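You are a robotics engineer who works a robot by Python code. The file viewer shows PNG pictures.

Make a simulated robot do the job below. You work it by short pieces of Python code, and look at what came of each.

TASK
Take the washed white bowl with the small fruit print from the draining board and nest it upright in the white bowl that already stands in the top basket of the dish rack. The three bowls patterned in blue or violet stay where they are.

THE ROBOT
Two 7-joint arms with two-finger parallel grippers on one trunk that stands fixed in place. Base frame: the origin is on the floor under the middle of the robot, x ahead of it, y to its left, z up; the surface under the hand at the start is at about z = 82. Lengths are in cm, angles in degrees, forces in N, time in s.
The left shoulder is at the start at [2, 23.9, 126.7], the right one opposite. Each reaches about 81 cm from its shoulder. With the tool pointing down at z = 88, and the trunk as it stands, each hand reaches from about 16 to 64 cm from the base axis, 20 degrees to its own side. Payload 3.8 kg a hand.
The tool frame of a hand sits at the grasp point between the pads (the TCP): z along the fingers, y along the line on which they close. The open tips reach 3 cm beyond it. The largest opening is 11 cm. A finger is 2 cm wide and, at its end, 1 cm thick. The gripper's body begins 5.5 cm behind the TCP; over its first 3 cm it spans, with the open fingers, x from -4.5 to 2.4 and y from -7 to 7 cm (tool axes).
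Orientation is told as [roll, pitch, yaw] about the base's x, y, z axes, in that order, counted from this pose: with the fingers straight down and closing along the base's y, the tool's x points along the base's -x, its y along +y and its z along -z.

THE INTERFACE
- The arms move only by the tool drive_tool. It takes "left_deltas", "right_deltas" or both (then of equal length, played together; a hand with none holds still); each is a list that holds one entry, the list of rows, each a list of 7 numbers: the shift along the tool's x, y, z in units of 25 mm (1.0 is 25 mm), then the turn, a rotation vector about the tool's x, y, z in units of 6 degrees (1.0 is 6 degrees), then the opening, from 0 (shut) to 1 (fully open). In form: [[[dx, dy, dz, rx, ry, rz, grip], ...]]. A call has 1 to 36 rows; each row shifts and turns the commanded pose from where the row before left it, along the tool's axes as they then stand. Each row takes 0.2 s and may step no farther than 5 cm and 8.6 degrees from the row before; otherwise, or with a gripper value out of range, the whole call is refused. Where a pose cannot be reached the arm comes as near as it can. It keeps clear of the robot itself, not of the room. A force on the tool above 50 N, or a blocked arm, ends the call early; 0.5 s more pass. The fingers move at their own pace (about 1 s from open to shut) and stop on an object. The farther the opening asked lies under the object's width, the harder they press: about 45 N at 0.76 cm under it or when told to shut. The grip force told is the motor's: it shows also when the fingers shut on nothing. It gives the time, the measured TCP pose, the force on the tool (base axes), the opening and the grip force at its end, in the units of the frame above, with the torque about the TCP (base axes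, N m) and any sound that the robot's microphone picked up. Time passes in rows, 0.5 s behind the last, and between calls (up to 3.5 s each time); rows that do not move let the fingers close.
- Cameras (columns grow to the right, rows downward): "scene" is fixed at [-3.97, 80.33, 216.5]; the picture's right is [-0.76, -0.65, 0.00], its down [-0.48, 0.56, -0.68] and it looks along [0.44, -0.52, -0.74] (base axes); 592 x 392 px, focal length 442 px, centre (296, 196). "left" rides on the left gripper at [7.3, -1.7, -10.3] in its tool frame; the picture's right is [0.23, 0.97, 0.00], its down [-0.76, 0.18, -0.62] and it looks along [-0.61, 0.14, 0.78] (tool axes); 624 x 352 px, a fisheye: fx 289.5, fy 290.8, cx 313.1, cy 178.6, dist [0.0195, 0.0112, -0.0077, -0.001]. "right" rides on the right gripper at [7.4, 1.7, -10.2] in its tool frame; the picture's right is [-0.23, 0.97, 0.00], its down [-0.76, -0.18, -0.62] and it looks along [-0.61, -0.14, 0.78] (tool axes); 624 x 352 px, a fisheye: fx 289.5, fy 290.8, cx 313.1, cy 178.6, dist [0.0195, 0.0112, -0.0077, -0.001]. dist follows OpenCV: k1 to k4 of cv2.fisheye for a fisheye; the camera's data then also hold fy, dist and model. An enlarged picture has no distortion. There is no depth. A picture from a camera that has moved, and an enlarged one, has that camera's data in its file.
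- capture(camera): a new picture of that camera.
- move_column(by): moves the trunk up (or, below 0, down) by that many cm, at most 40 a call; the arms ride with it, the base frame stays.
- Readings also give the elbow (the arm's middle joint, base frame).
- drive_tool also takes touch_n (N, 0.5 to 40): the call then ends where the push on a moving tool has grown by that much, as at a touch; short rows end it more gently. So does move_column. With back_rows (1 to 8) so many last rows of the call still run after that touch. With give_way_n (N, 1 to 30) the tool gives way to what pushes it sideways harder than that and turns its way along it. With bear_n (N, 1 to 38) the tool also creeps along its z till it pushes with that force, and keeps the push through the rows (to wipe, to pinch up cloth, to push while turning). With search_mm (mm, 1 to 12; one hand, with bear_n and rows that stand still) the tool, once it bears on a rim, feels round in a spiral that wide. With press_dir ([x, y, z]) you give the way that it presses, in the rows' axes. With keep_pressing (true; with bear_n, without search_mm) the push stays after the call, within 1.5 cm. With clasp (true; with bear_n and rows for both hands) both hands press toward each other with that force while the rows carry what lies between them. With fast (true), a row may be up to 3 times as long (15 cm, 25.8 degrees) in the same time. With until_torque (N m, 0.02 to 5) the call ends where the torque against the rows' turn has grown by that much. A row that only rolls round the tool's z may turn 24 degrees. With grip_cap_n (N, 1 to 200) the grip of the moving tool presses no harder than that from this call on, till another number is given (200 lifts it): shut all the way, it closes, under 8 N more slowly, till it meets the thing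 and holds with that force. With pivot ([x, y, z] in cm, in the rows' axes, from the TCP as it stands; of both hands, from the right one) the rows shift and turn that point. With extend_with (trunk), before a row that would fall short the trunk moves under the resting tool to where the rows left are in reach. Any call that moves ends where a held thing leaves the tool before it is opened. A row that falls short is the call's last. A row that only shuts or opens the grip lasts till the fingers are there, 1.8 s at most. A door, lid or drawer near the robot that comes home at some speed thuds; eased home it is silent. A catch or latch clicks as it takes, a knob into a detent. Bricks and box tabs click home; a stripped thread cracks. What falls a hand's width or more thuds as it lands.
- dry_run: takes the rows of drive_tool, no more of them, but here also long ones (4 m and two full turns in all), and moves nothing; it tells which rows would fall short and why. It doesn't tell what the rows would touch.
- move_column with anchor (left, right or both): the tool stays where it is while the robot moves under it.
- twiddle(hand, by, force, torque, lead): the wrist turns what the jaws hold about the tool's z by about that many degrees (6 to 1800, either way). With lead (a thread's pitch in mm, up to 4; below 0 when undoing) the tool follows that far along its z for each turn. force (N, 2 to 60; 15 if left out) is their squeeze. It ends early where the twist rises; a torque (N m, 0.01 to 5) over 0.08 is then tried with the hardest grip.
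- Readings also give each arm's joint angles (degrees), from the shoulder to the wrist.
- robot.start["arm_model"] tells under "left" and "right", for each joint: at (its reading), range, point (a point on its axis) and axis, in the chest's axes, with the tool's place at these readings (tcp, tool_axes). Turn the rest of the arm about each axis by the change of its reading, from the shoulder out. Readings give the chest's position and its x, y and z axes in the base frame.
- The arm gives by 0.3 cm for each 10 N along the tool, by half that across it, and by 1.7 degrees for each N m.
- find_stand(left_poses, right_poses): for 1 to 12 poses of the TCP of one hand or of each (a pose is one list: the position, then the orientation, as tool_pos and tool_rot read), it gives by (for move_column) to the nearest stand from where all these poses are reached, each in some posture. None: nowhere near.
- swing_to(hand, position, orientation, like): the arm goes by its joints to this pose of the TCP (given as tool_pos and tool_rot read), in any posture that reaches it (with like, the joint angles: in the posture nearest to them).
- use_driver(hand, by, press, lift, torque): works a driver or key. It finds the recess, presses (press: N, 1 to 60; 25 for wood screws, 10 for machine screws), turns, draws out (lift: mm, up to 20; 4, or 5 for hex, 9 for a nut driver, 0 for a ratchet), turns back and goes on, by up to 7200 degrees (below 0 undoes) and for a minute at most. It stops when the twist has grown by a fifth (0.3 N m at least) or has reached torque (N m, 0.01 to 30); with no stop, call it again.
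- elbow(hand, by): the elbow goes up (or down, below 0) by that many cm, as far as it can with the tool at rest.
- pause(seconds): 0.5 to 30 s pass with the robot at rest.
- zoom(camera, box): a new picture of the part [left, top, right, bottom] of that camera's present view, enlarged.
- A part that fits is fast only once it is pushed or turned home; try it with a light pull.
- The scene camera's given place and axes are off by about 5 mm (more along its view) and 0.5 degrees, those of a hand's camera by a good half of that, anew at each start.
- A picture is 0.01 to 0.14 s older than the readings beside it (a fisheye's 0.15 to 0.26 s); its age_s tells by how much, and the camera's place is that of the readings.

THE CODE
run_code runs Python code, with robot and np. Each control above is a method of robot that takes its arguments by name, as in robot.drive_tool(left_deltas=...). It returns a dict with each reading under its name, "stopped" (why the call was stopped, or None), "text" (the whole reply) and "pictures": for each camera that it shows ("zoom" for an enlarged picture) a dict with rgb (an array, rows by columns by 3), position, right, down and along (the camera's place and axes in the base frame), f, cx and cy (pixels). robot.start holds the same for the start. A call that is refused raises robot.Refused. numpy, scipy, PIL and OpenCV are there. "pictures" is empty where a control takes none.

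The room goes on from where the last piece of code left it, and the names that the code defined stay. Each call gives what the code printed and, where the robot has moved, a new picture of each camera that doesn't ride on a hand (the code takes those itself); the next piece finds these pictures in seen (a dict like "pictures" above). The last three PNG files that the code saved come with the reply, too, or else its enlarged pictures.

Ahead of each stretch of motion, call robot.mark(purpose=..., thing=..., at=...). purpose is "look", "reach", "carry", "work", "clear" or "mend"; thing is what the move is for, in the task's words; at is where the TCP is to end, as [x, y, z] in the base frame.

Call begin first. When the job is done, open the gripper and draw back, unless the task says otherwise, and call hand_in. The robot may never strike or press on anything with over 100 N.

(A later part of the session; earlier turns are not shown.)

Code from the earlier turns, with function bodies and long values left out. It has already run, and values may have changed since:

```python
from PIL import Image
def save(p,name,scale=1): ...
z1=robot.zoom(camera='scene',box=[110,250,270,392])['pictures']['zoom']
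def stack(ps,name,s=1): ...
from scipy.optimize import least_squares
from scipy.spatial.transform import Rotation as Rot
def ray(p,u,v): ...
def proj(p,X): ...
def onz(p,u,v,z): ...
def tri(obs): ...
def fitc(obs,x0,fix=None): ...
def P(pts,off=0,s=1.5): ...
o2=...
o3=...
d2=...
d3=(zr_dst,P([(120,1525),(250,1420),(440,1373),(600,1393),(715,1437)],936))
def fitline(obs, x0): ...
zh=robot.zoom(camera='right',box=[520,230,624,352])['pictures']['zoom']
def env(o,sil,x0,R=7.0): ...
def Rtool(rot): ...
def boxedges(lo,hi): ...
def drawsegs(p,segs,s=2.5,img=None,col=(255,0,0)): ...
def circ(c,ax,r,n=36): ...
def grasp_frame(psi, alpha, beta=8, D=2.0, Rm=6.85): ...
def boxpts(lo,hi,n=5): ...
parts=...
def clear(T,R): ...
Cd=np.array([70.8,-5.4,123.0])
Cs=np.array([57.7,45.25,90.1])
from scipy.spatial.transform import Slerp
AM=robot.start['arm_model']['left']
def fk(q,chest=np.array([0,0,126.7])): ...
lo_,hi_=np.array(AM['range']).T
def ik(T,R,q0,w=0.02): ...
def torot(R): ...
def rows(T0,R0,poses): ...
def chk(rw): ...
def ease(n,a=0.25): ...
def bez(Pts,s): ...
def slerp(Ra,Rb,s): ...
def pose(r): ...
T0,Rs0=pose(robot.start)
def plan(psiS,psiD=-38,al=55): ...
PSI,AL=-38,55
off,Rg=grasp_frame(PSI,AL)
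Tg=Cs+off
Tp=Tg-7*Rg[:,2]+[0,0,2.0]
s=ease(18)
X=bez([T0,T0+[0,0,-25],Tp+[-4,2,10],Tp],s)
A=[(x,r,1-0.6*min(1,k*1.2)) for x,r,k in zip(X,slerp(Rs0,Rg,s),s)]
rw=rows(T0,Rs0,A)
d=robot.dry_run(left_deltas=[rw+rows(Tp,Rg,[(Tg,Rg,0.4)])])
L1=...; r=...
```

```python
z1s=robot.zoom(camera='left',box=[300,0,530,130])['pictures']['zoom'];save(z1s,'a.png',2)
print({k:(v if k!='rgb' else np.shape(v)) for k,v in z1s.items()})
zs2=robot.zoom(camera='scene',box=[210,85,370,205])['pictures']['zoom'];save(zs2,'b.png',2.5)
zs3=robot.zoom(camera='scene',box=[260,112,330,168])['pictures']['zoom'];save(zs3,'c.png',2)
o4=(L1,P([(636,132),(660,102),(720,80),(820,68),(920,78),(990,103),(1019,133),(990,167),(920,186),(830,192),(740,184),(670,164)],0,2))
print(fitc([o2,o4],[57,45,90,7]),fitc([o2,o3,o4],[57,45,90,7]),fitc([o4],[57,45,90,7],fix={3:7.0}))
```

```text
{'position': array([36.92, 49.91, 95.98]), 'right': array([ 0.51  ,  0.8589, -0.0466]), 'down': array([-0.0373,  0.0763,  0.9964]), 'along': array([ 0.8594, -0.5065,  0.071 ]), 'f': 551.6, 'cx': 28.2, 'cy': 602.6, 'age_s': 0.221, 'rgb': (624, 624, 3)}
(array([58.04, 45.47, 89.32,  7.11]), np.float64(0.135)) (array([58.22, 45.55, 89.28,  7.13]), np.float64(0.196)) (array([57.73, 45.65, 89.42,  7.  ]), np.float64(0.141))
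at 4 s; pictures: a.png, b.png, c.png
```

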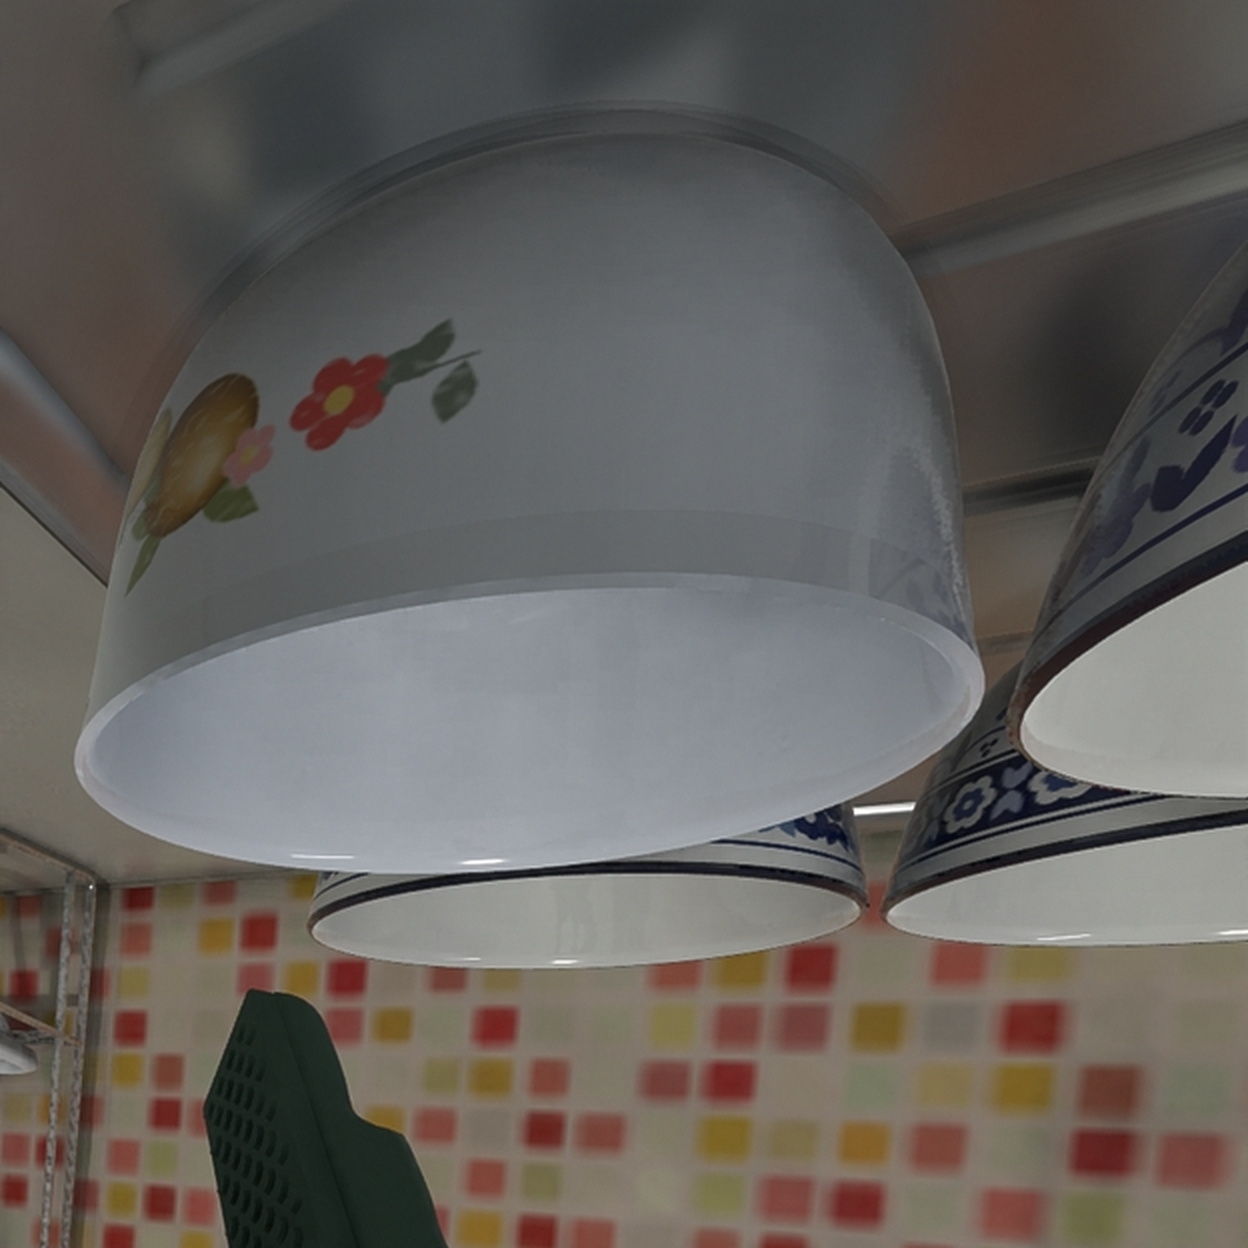

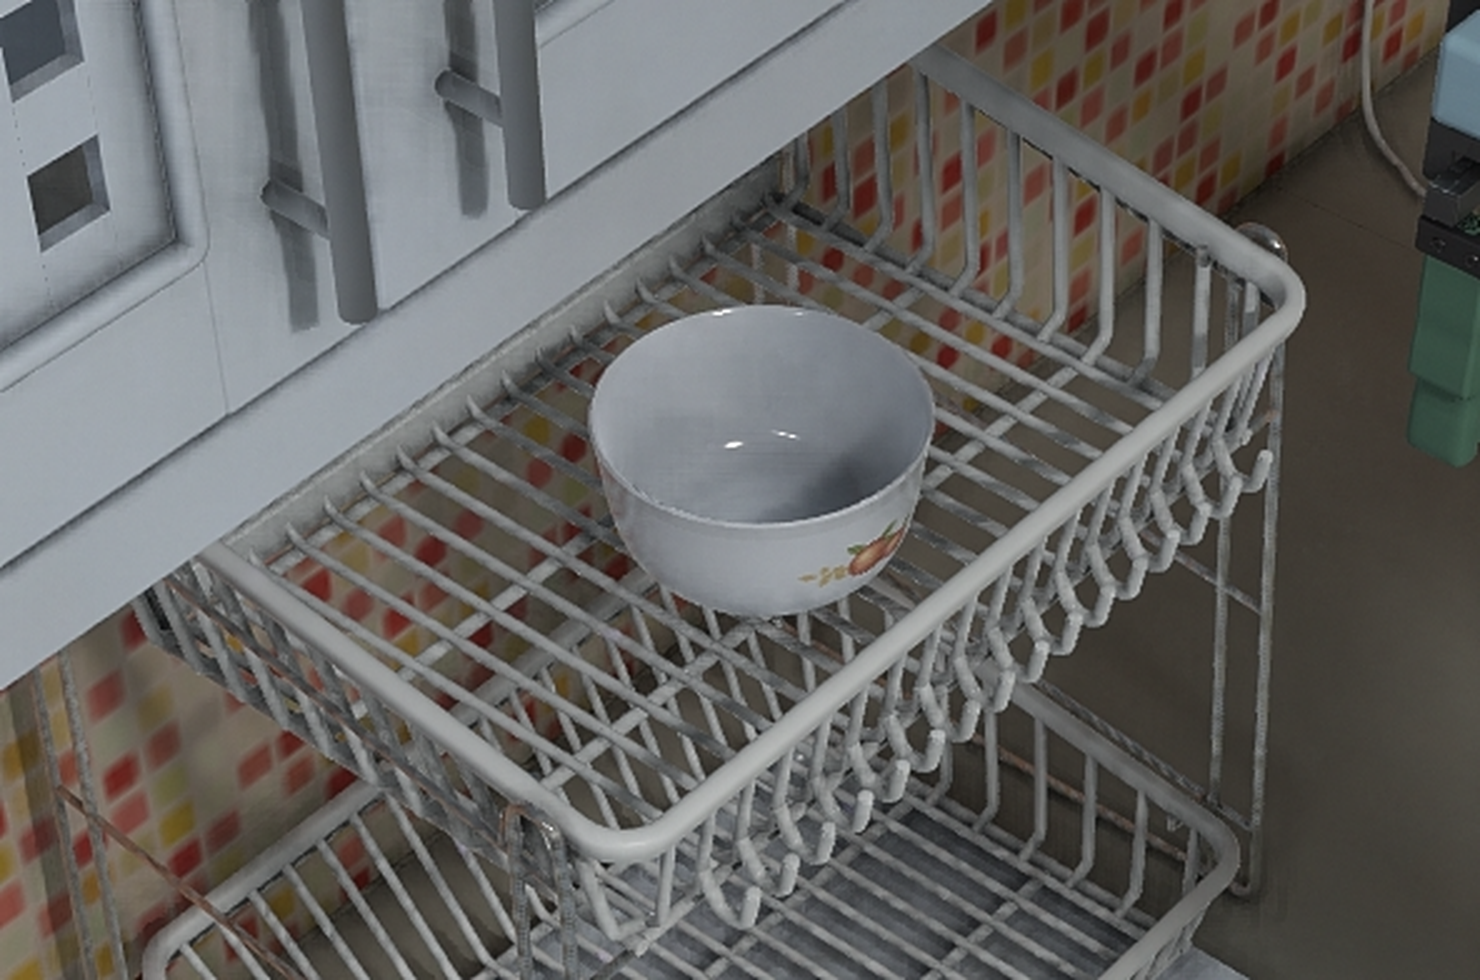

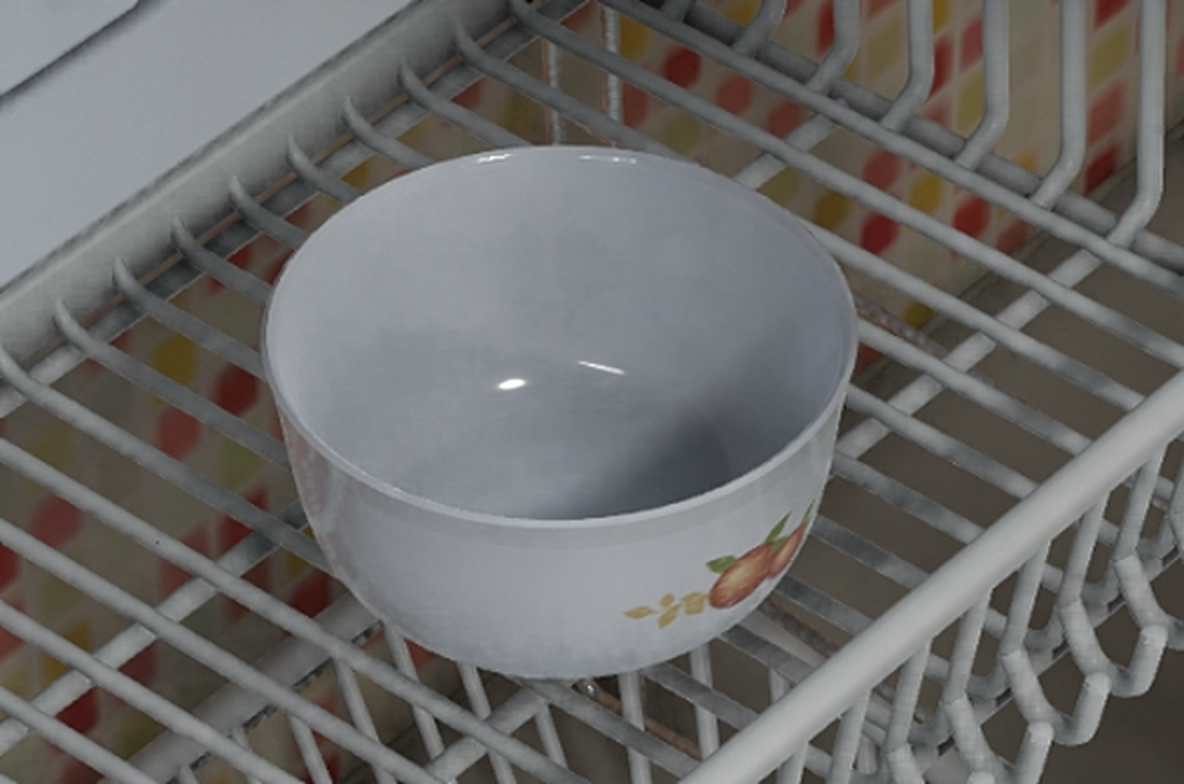

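```python
o5=(z1s,P([(75,765),(100,715),(200,655),(400,594),(640,572),(850,588),(950,635),(985,690),(950,748),(800,815),(600,862),(420,874),(250,862),(130,825)],0,2))
def circ_res(p,pts,c,R,n=np.array([0,0,1.])):
    # angular distance (x range) from ray to 3D circle, signed
    u=np.cross(n,[1,0,0]);u/=np.linalg.norm(u);v=np.cross(n,u);t=np.linspace(0,2*np.pi,721)
    Q=c+R*(np.outer(np.cos(t),u)+np.outer(np.sin(t),v));q=proj(p,Q);out=[]
    e=np.diff(q,axis=0);L=np.linalg.norm(e,axis=1)
    for a in pts:
        w=np.array(a)-q[:-1];k=np.clip((w*e).sum(1)/L**2,0,1);dd=np.linalg.norm(w-k[:,None]*e,axis=1);i=dd.argmin()
        out.append((e[i,0]*w[i,1]-e[i,1]*w[i,0])/L[i]*np.linalg.norm(Q[i]-p['position'])/p['f'])
    return out
def fitc2(obs,x0,R=None,tilt=False):
    def res(x):
        n=np.array([x[4],x[5],1.]);n/=np.linalg.norm(n)
        r=sum([circ_res(p,pts,x[:3],x[3],n) for p,pts in obs],[])
        if R: r.append(30*(x[3]-R))
        r+= [x[4]*(0.01 if tilt else 100),x[5]*(0.01 if tilt else 100)]
        return r
    s=least_squares(res,np.r_[x0,0,0][:6],diff_step=None,x_scale=[1,1,1,1,.1,.1]);return s.x.round(3),np.std(s.fun).round(3)
print(fitc2([o2,o5],[58,45.4,89.3,7.1]));print(fitc2([o2,o5],[58,45.4,89.3,7.1],tilt=True));print(fitc2([o2,o3,o5],[58,45.4,89.3,7.1]))
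c,_=fitc2([o5],[58,45.4,89.3,7.1],R=7.1,tilt=True);print(c,_)
c,_=fitc2([o5],[58,45.4,89.3,7.1],R=7.1);print(c,_)
sil=P([(88,715),(105,600),(130,490),(175,385),(240,282),(340,205),(480,150),(620,133),(740,147),(850,200),(910,270),(945,370),(960,480),(970,600)],0,2)
for dd in np.arange(0,8.1,0.5): print(dd,round(min(np.hypot(*(onz(z1s,u,v,c[2]-dd)[:2]-c[:2])) for u,v in sil),2),end=' | ')
T1,R1=pose(r)
segs=boxedges([-1,2.2,-5.5],[1,3.2,3])+boxedges([-1,-3.2,-5.5],[1,-2.2,3])
segs=[(T1+R1@a,T1+R1@b) for a,b in segs]+circ(c[:3],[0,0,1],7.1)
zf=robot.zoom(camera='left',box=[220,60,420,220])['pictures']['zoom']
Image.fromarray(drawsegs(zf,segs,2)).save('a.png')
d4=(zs3,P([(560,145),(700,163),(810,230),(859,320),(835,405),(740,485),(560,528),(400,498),(295,430),(261,335),(300,240),(410,172)],0,2))
print();print(fitc2([d4],[70,-5,123,7.1],R=7.1),fitc2([d4],[70,-5,123,7.1],R=7.1,tilt=True),fitc2([d2,d3],[70,-5,123,7.1]),fitc2([d2,d3],[70,-5,123,7.1],tilt=True))
```

```text
(array([58.039, 45.516, 89.321,  7.151, -0.   ,  0.   ]), np.float64(0.129))
(array([ 5.8036e+01,  4.5519e+01,  8.9340e+01,  7.1320e+00, -7.0000e-03,
        1.0000e-02]), np.float64(0.12))
(array([ 5.8273e+01,  4.5589e+01,  8.9297e+01,  7.1420e+00, -1.0000e-03,
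        0.0000e+00]), np.float64(0.202))
[ 5.8059e+01  4.5677e+01  8.9363e+01  7.1000e+00 -9.0000e-03  1.1000e-02] 0.035
[57.902 45.689 89.396  7.1   -0.     0.   ] 0.068
0.0 7.18 | 0.5 6.9 | 1.0 6.86 | 1.5 6.8 | 2.0 6.87 | 2.5 6.67 | 3.0 6.55 | 3.5 6.6 | 4.0 6.39 | 4.5 6.27 | 5.0 6.13 | 5.5 5.89 | 6.0 5.56 | 6.5 5.07 | 7.0 4.47 | 7.5 3.89 | 8.0 3.31 | 
(array([ 71.094,  -6.134, 121.644,   7.1  ,   0.   ,   0.   ]), np.float64(0.038)) (array([ 7.08720e+01, -5.87300e+00,  1.21931e+02,  7.10000e+00,
        1.30000e-02,  2.00000e-03]), np.float64(0.026)) (array([ 71.044,  -5.501, 122.998,   6.98 ,   0.   ,  -0.   ]), np.float64(0.119)) (array([ 7.11060e+01, -5.46500e+00,  1.22987e+02,  7.07600e+00,
        1.80000e-02, -7.00000e-03]), np.float64(0.102))
at 4 s; pictures: a.png
```

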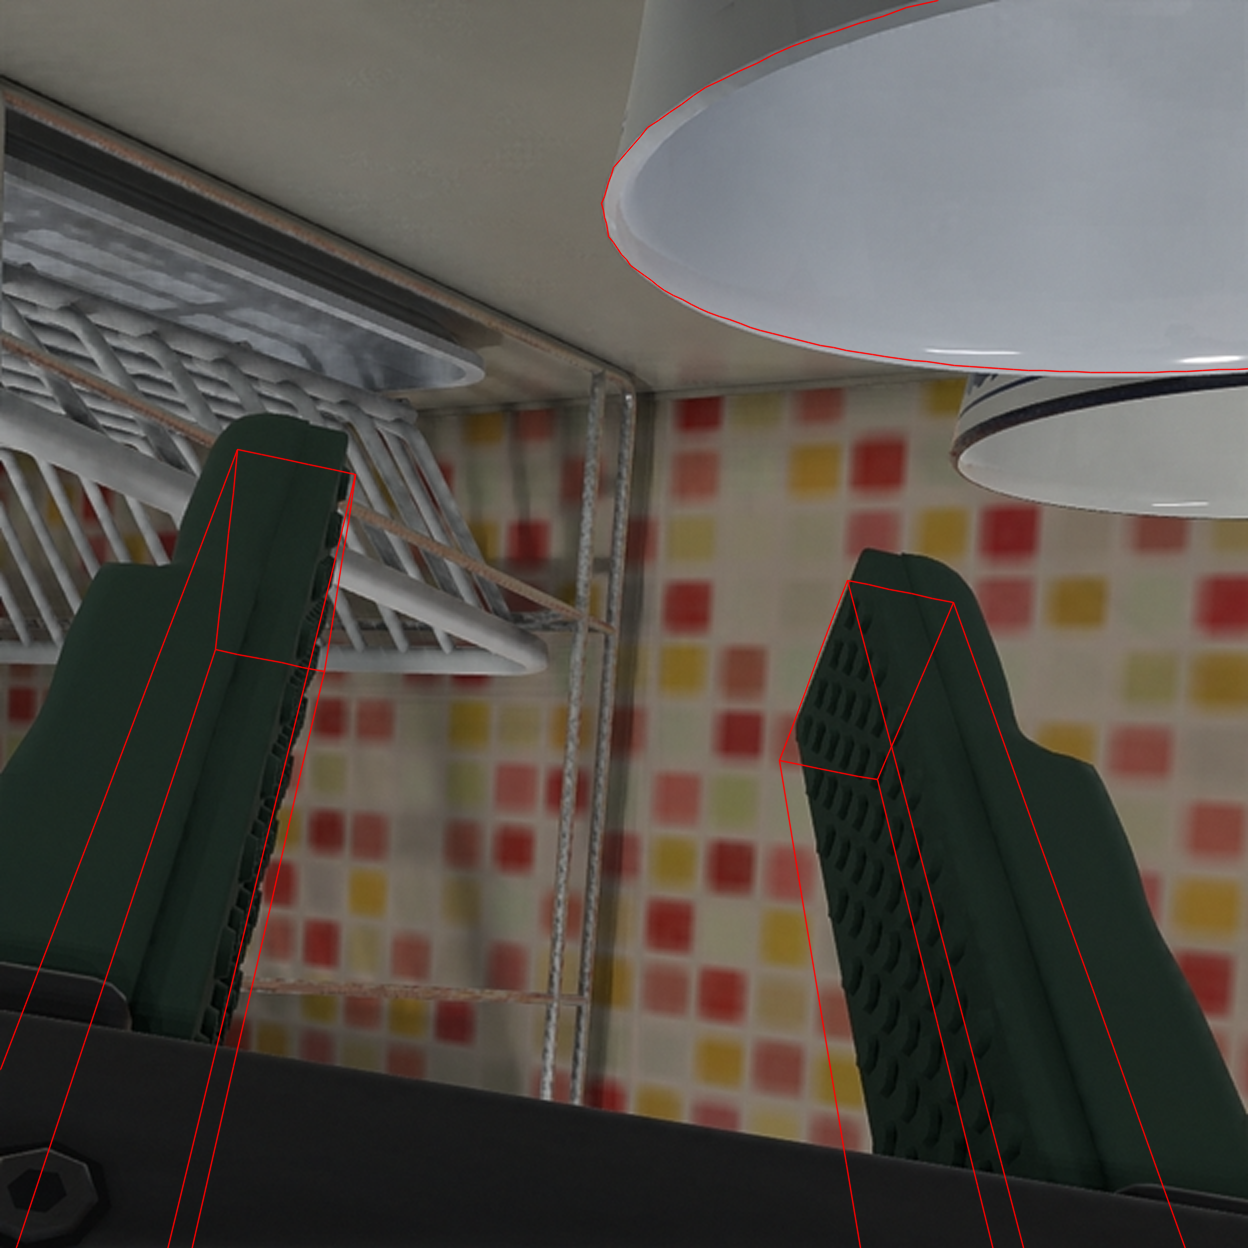

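```python
Cs=np.array([57.9,45.5,89.6]);BETA=10
off,Rg=grasp_frame(PSI,AL,beta=BETA,D=2.05);Tg=Cs+off
_,Rprev=grasp_frame(PSI,AL)
s=ease(6,0.4);X=bez([Tp,Tg-2.5*Rg[:,2]+[0,0,0.7],Tg],s)
A=[(x,q,0.4-0.15*k) for x,q,k in zip(X,slerp(Rprev,Rg,s),s)]+[(Tg,Rg,0.0)]
rw=rows(Tp,Rprev,A);print(chk(rw),Tg,torot(Rg))
robot.mark(purpose='reach',thing='white bowl with the small fruit print',at=[float(v) for v in Tg])
r=robot.drive_tool(left_deltas=[rw]);print(r['text'])
L2=robot.capture(camera='left')['pictures']['left'];save(L2,'a.png',2)
z2s=robot.zoom(camera='scene',box=[170,270,290,370])['pictures']['zoom'];save(z2s,'b.png',2)
```

```text
(7, np.float64(2.03), np.float64(0.46)) [52.90800626 40.7244205  90.09980377] [ 17.08830291 -53.77546045 -51.92808819]
t: 6.2
left_tool_pos: [52.97, 40.45, 90.25]
left_tool_rot: [16.8, -53.6, -51.8]
left_ft_force: [0.0, 0.6, -0.3]
left_ft_torque: [-0.01, 0.03, 0.03]
left_grip_width: 0.58
left_grip_force: 45.1
left_joint angles: [14.0, 48.7, -16.9, 78.6, 90.1, -39.0, -62.1]
left_elbow: [10.06, 47.52, 105.7]
right_tool_pos: [35.67, -1.41, 149.69]
right_tool_rot: [0.1, 0.0, -0.1]
right_ft_force: [0.9, 0.3, 0.5]
right_ft_torque: [-0.02, -0.01, 0.0]
right_grip_width: 10.99
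right_grip_force: 0.0
right_joint angles: [148.4, 1.4, -105.6, 52.1, 145.7, -115.2, 55.6]
right_elbow: [19.22, -21.71, 153.39]
left joints allow a turn about the tool's z of: [110.0, -230.0]
trunk travel left (down, up): [-36.4, 20.6]
chest position: [-0.03, 0.0, 126.77]
chest axes: [[1.0, 0.0, 0.0], [0.0, 1.0, 0.0], [0.0, 0.0, 1.0]]
at 6 s; pictures: scene, a.png, b.png
```

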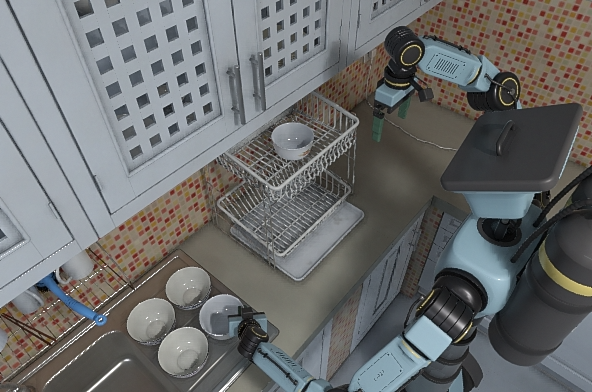

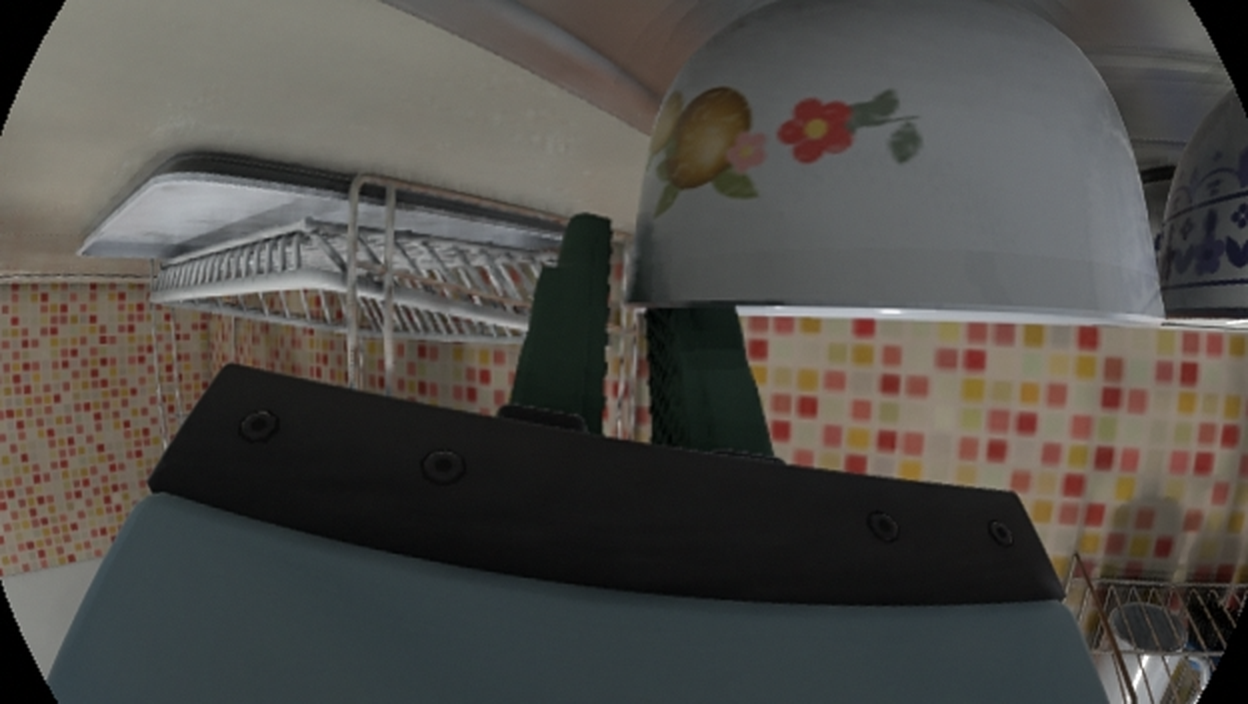

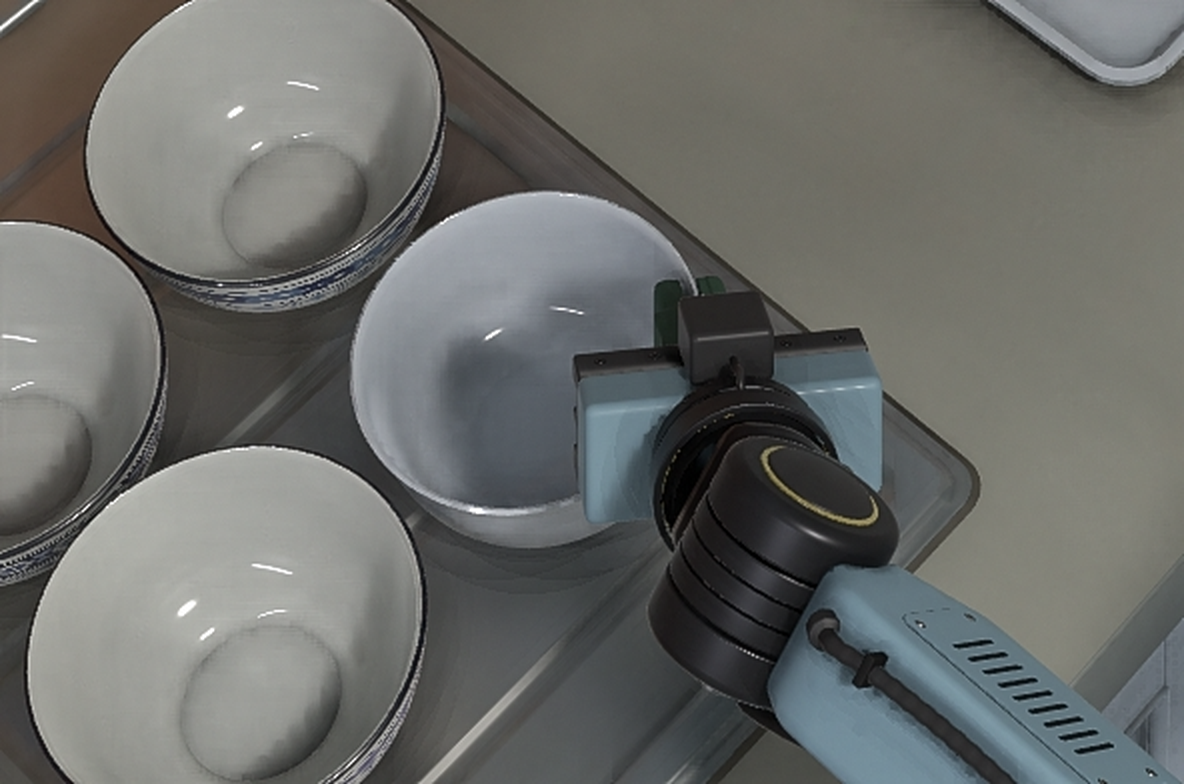

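```python
c=robot.capture(camera='left');L2=c['pictures']['left'];save(L2,'a.png',2);print(c['text'])
zf2=robot.zoom(camera='left',box=[260,70,400,210])['pictures']['zoom'];save(zf2,'b.png',1.5)
print('rack corner',onz(zs2,610/2.5,845/2.5,122.3),onz(zs2,1295/2.5,300/2.5,122.3),onz(zs2,220/2.5,558/2.5,122.3))
print('handle',tri([(zs2,358/2.5,315/2.5),(zh,596/1.5,224/1.5)]))
```

```text
taken
rack corner [ 58.97689345  16.32583828 122.3       ] [ 58.34539514 -25.57253978 122.3       ] [ 80.89182375  14.76812662 122.3       ]
handle (array([ 59.39324513,  25.1288622 , 151.92804621]), [0.52, 0.52])
at 6 s; pictures: a.png, b.png
```

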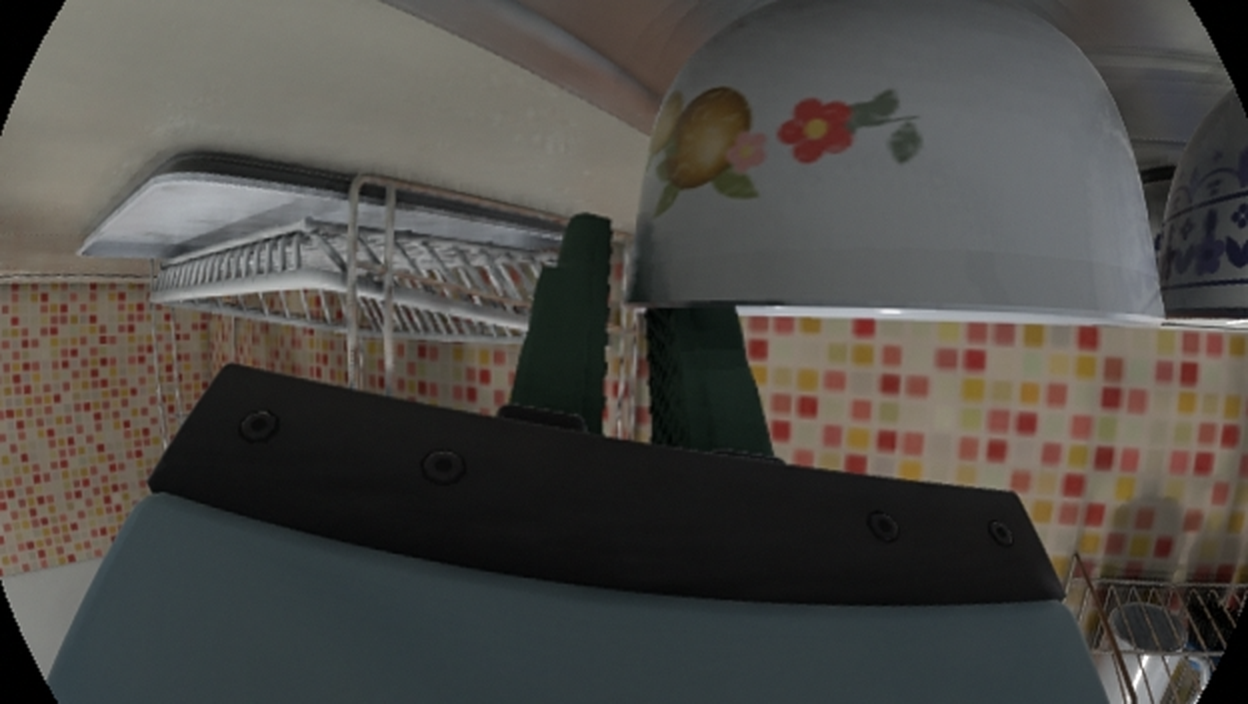

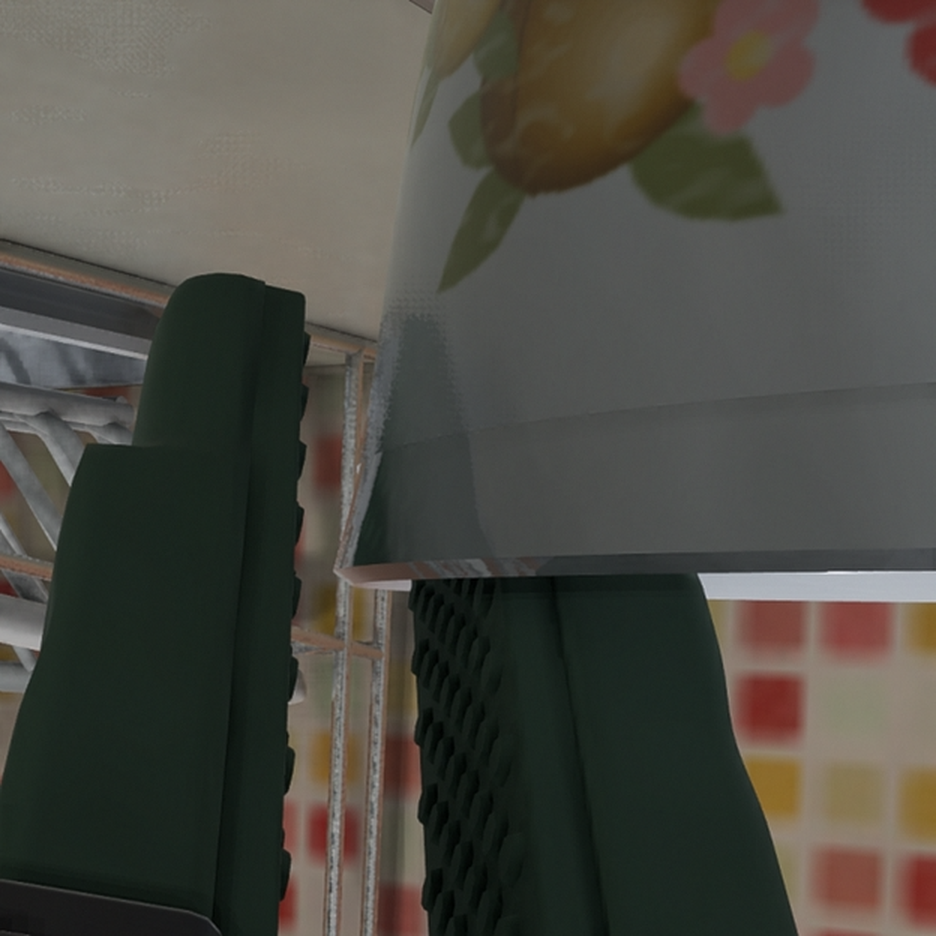

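```python
print(L2['age_s'])
r=robot.pause(seconds=0.5);print(r['text'][:330])
L2=robot.capture(camera='left')['pictures']['left'];save(L2,'a.png',2)
zf2=robot.zoom(camera='left',box=[260,70,400,210])['pictures']['zoom'];save(zf2,'b.png',1.5)
```

```text
0.228
t: 6.8
left_tool_pos: [52.97, 40.45, 90.25]
left_tool_rot: [16.8, -53.6, -51.8]
left_ft_force: [-0.4, 0.2, 1.3]
left_mean force: [0.32, 0.29, 0.5]
left_ft_torque: [-0.06, 0.0, -0.01]
left_grip_width: 0.57
left_grip_force: 44.9
left_joint angles: [14.0, 48.7, -16.9, 78.6, 90.1, -39.0, -62.1]
left_elbow: [10.06, 47.52, 105.7]
righ
at 7 s; pictures: scene, a.png, b.png
```

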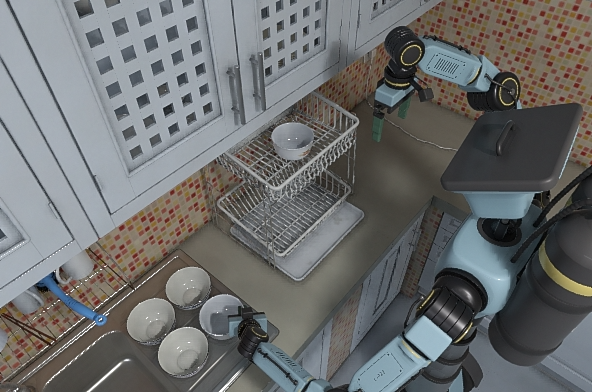

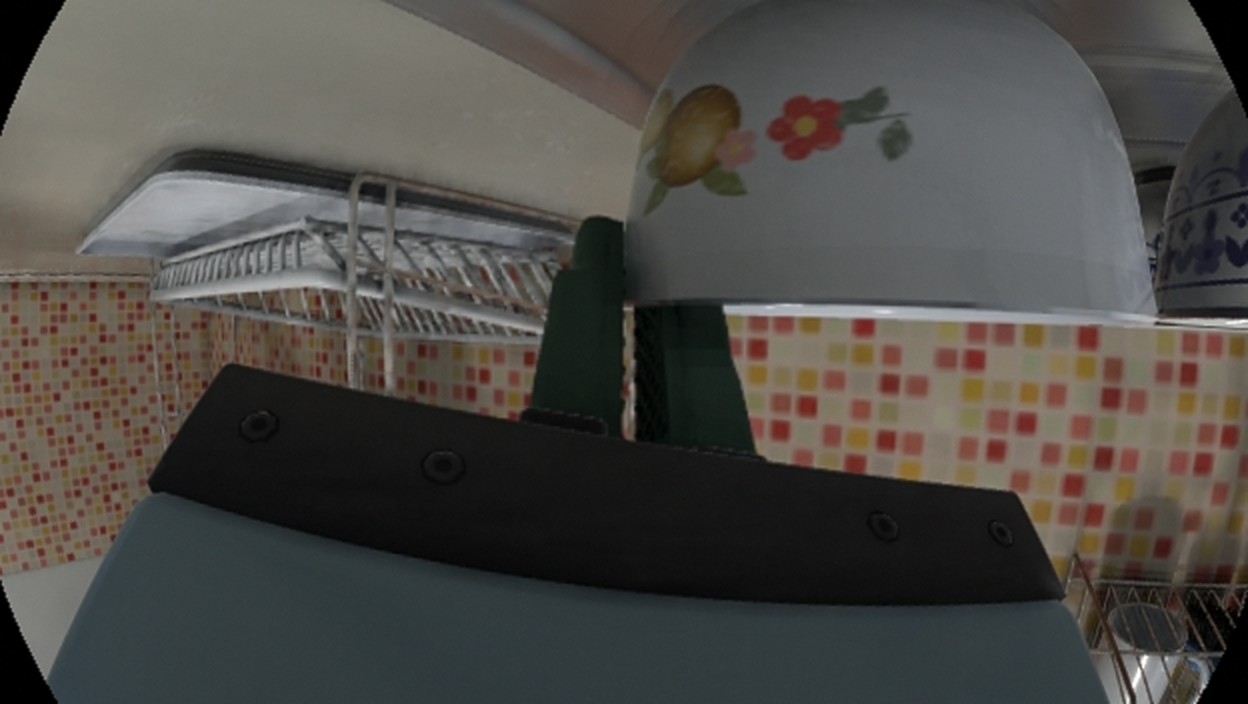

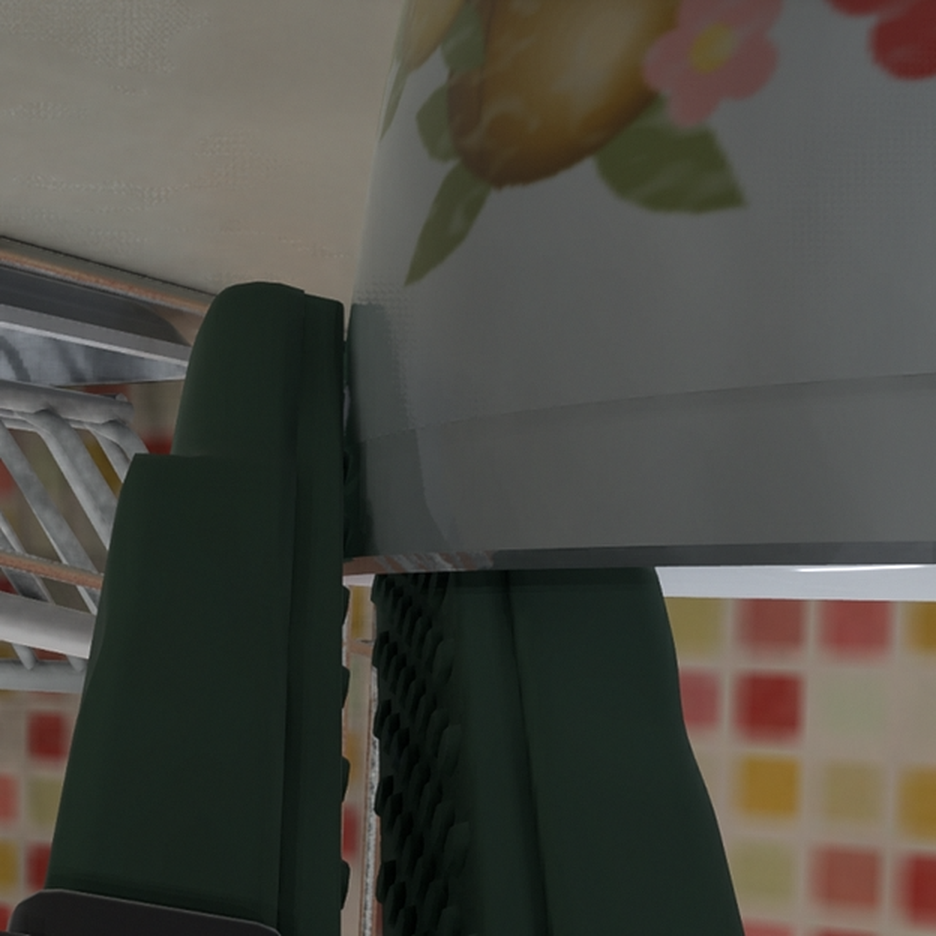

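```python
Tc,Rc=pose(r)
s=ease(8,0.4);X=bez([Tc,Tc+[-0.4,-0.4,5],Tc+[-1.5,-1.2,10]],s)
A=[(x,Rc,0) for x in X]
rw=rows(Tc,Rc,A);print(chk(rw))
robot.mark(purpose='carry',thing='white bowl with the small fruit print',at=[66.0,-10.2,125.5])
r=robot.drive_tool(left_deltas=[rw]);print(r['text'][:330])
L3=robot.capture(camera='left')['pictures']['left'];save(L3,'a.png',2)
z3s=robot.zoom(camera='scene',box=[180,270,280,350])['pictures']['zoom'];save(z3s,'b.png',2)
z3r=robot.zoom(camera='right',box=[455,15,555,115])['pictures']['zoom'];save(z3r,'c.png',1.5)
```

```text
(8, np.float64(1.78), np.float64(0.0))
t: 8.7
left_tool_pos: [51.54, 39.51, 100.15]
left_tool_rot: [16.8, -53.6, -51.9]
left_ft_force: [0.4, 0.9, 0.3]
left_ft_torque: [0.01, 0.0, 0.02]
left_grip_width: 0.0
left_grip_force: 34.3
left_joint angles: [12.3, 59.7, -14.0, 95.8, 84.7, -41.7, -41.7]
left_elbow: [8.72, 51.37, 110.84]
right_tool_pos: [35.67, -1.4, 149.68]
righ
at 9 s; pictures: scene, a.png, b.png, c.png
```

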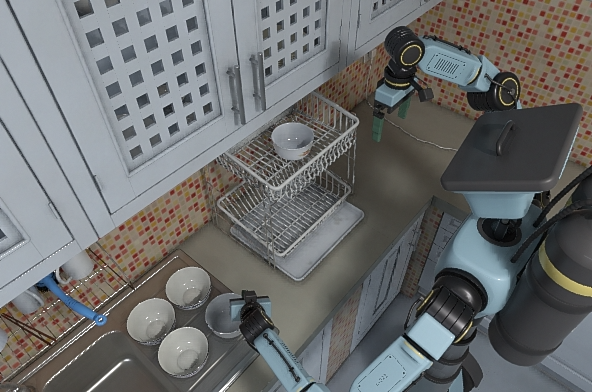

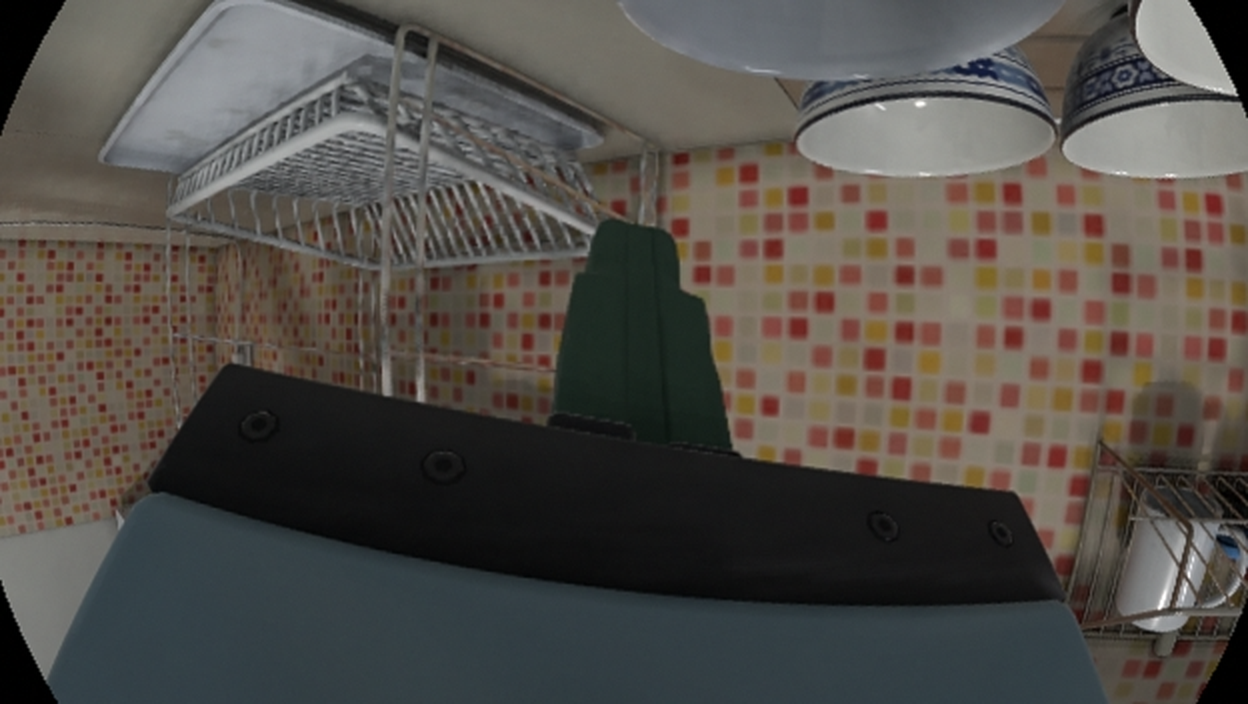

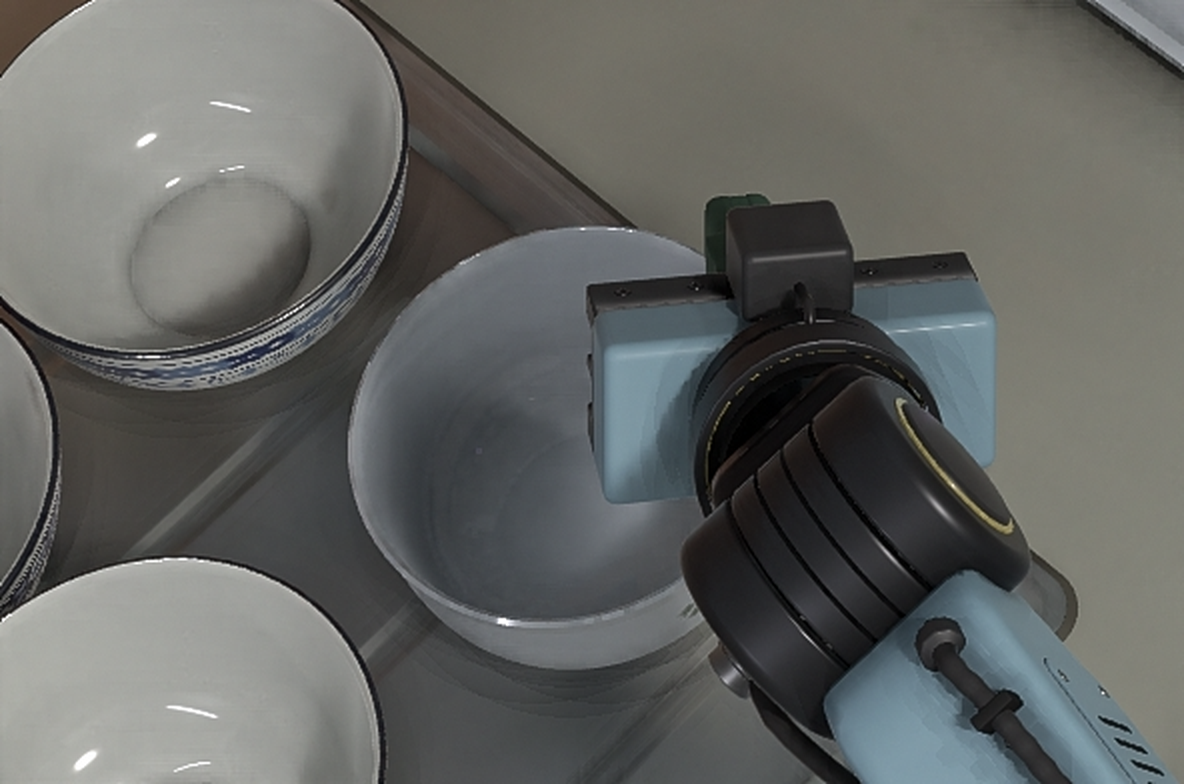

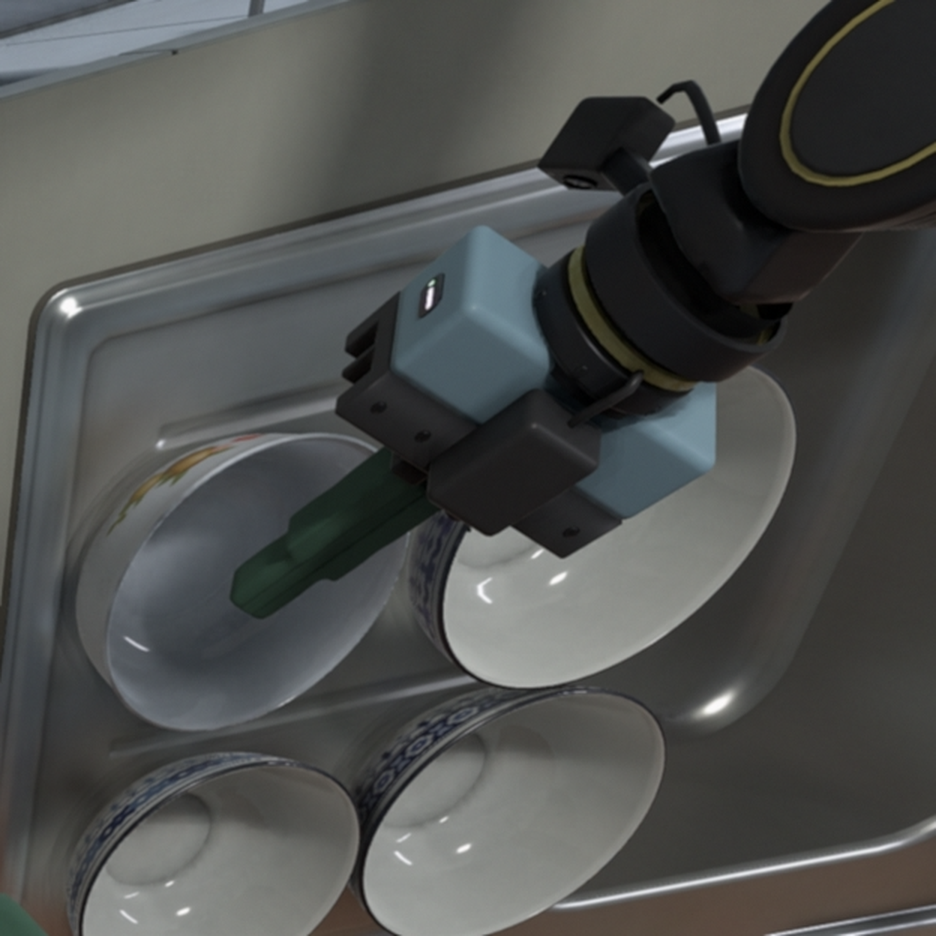

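```python
print(r['text']);print(r['stopped'])
z3l=robot.zoom(camera='left',box=[300,0,540,60])['pictures']['zoom'];save(z3l,'a.png',2)
z3s2=robot.zoom(camera='scene',box=[110,250,270,392])['pictures']['zoom'];save(z3s2,'b.png',2)
save(z1,'c.png',2)
```

```text
t: 8.7
left_tool_pos: [51.54, 39.51, 100.15]
left_tool_rot: [16.8, -53.6, -51.9]
left_ft_force: [0.4, 0.9, 0.3]
left_ft_torque: [0.01, 0.0, 0.02]
left_grip_width: 0.0
left_grip_force: 34.3
left_joint angles: [12.3, 59.7, -14.0, 95.8, 84.7, -41.7, -41.7]
left_elbow: [8.72, 51.37, 110.84]
right_tool_pos: [35.67, -1.4, 149.68]
right_tool_rot: [0.1, 0.0, -0.1]
right_ft_force: [-0.6, 0.1, 0.0]
right_ft_torque: [-0.02, -0.01, 0.02]
right_grip_width: 10.99
right_grip_force: 0.0
right_joint angles: [148.4, 1.4, -105.6, 52.1, 145.7, -115.2, 55.6]
right_elbow: [19.22, -21.71, 153.39]
left joints allow a turn about the tool's z of: [130.0, -330.0]
trunk travel left (down, up): [-36.4, 20.6]
chest position: [-0.03, 0.0, 126.77]
chest axes: [[1.0, 0.0, 0.0], [0.0, 1.0, 0.0], [0.0, 0.0, 1.0]]
None
at 9 s; pictures: a.png, b.png, c.png
```

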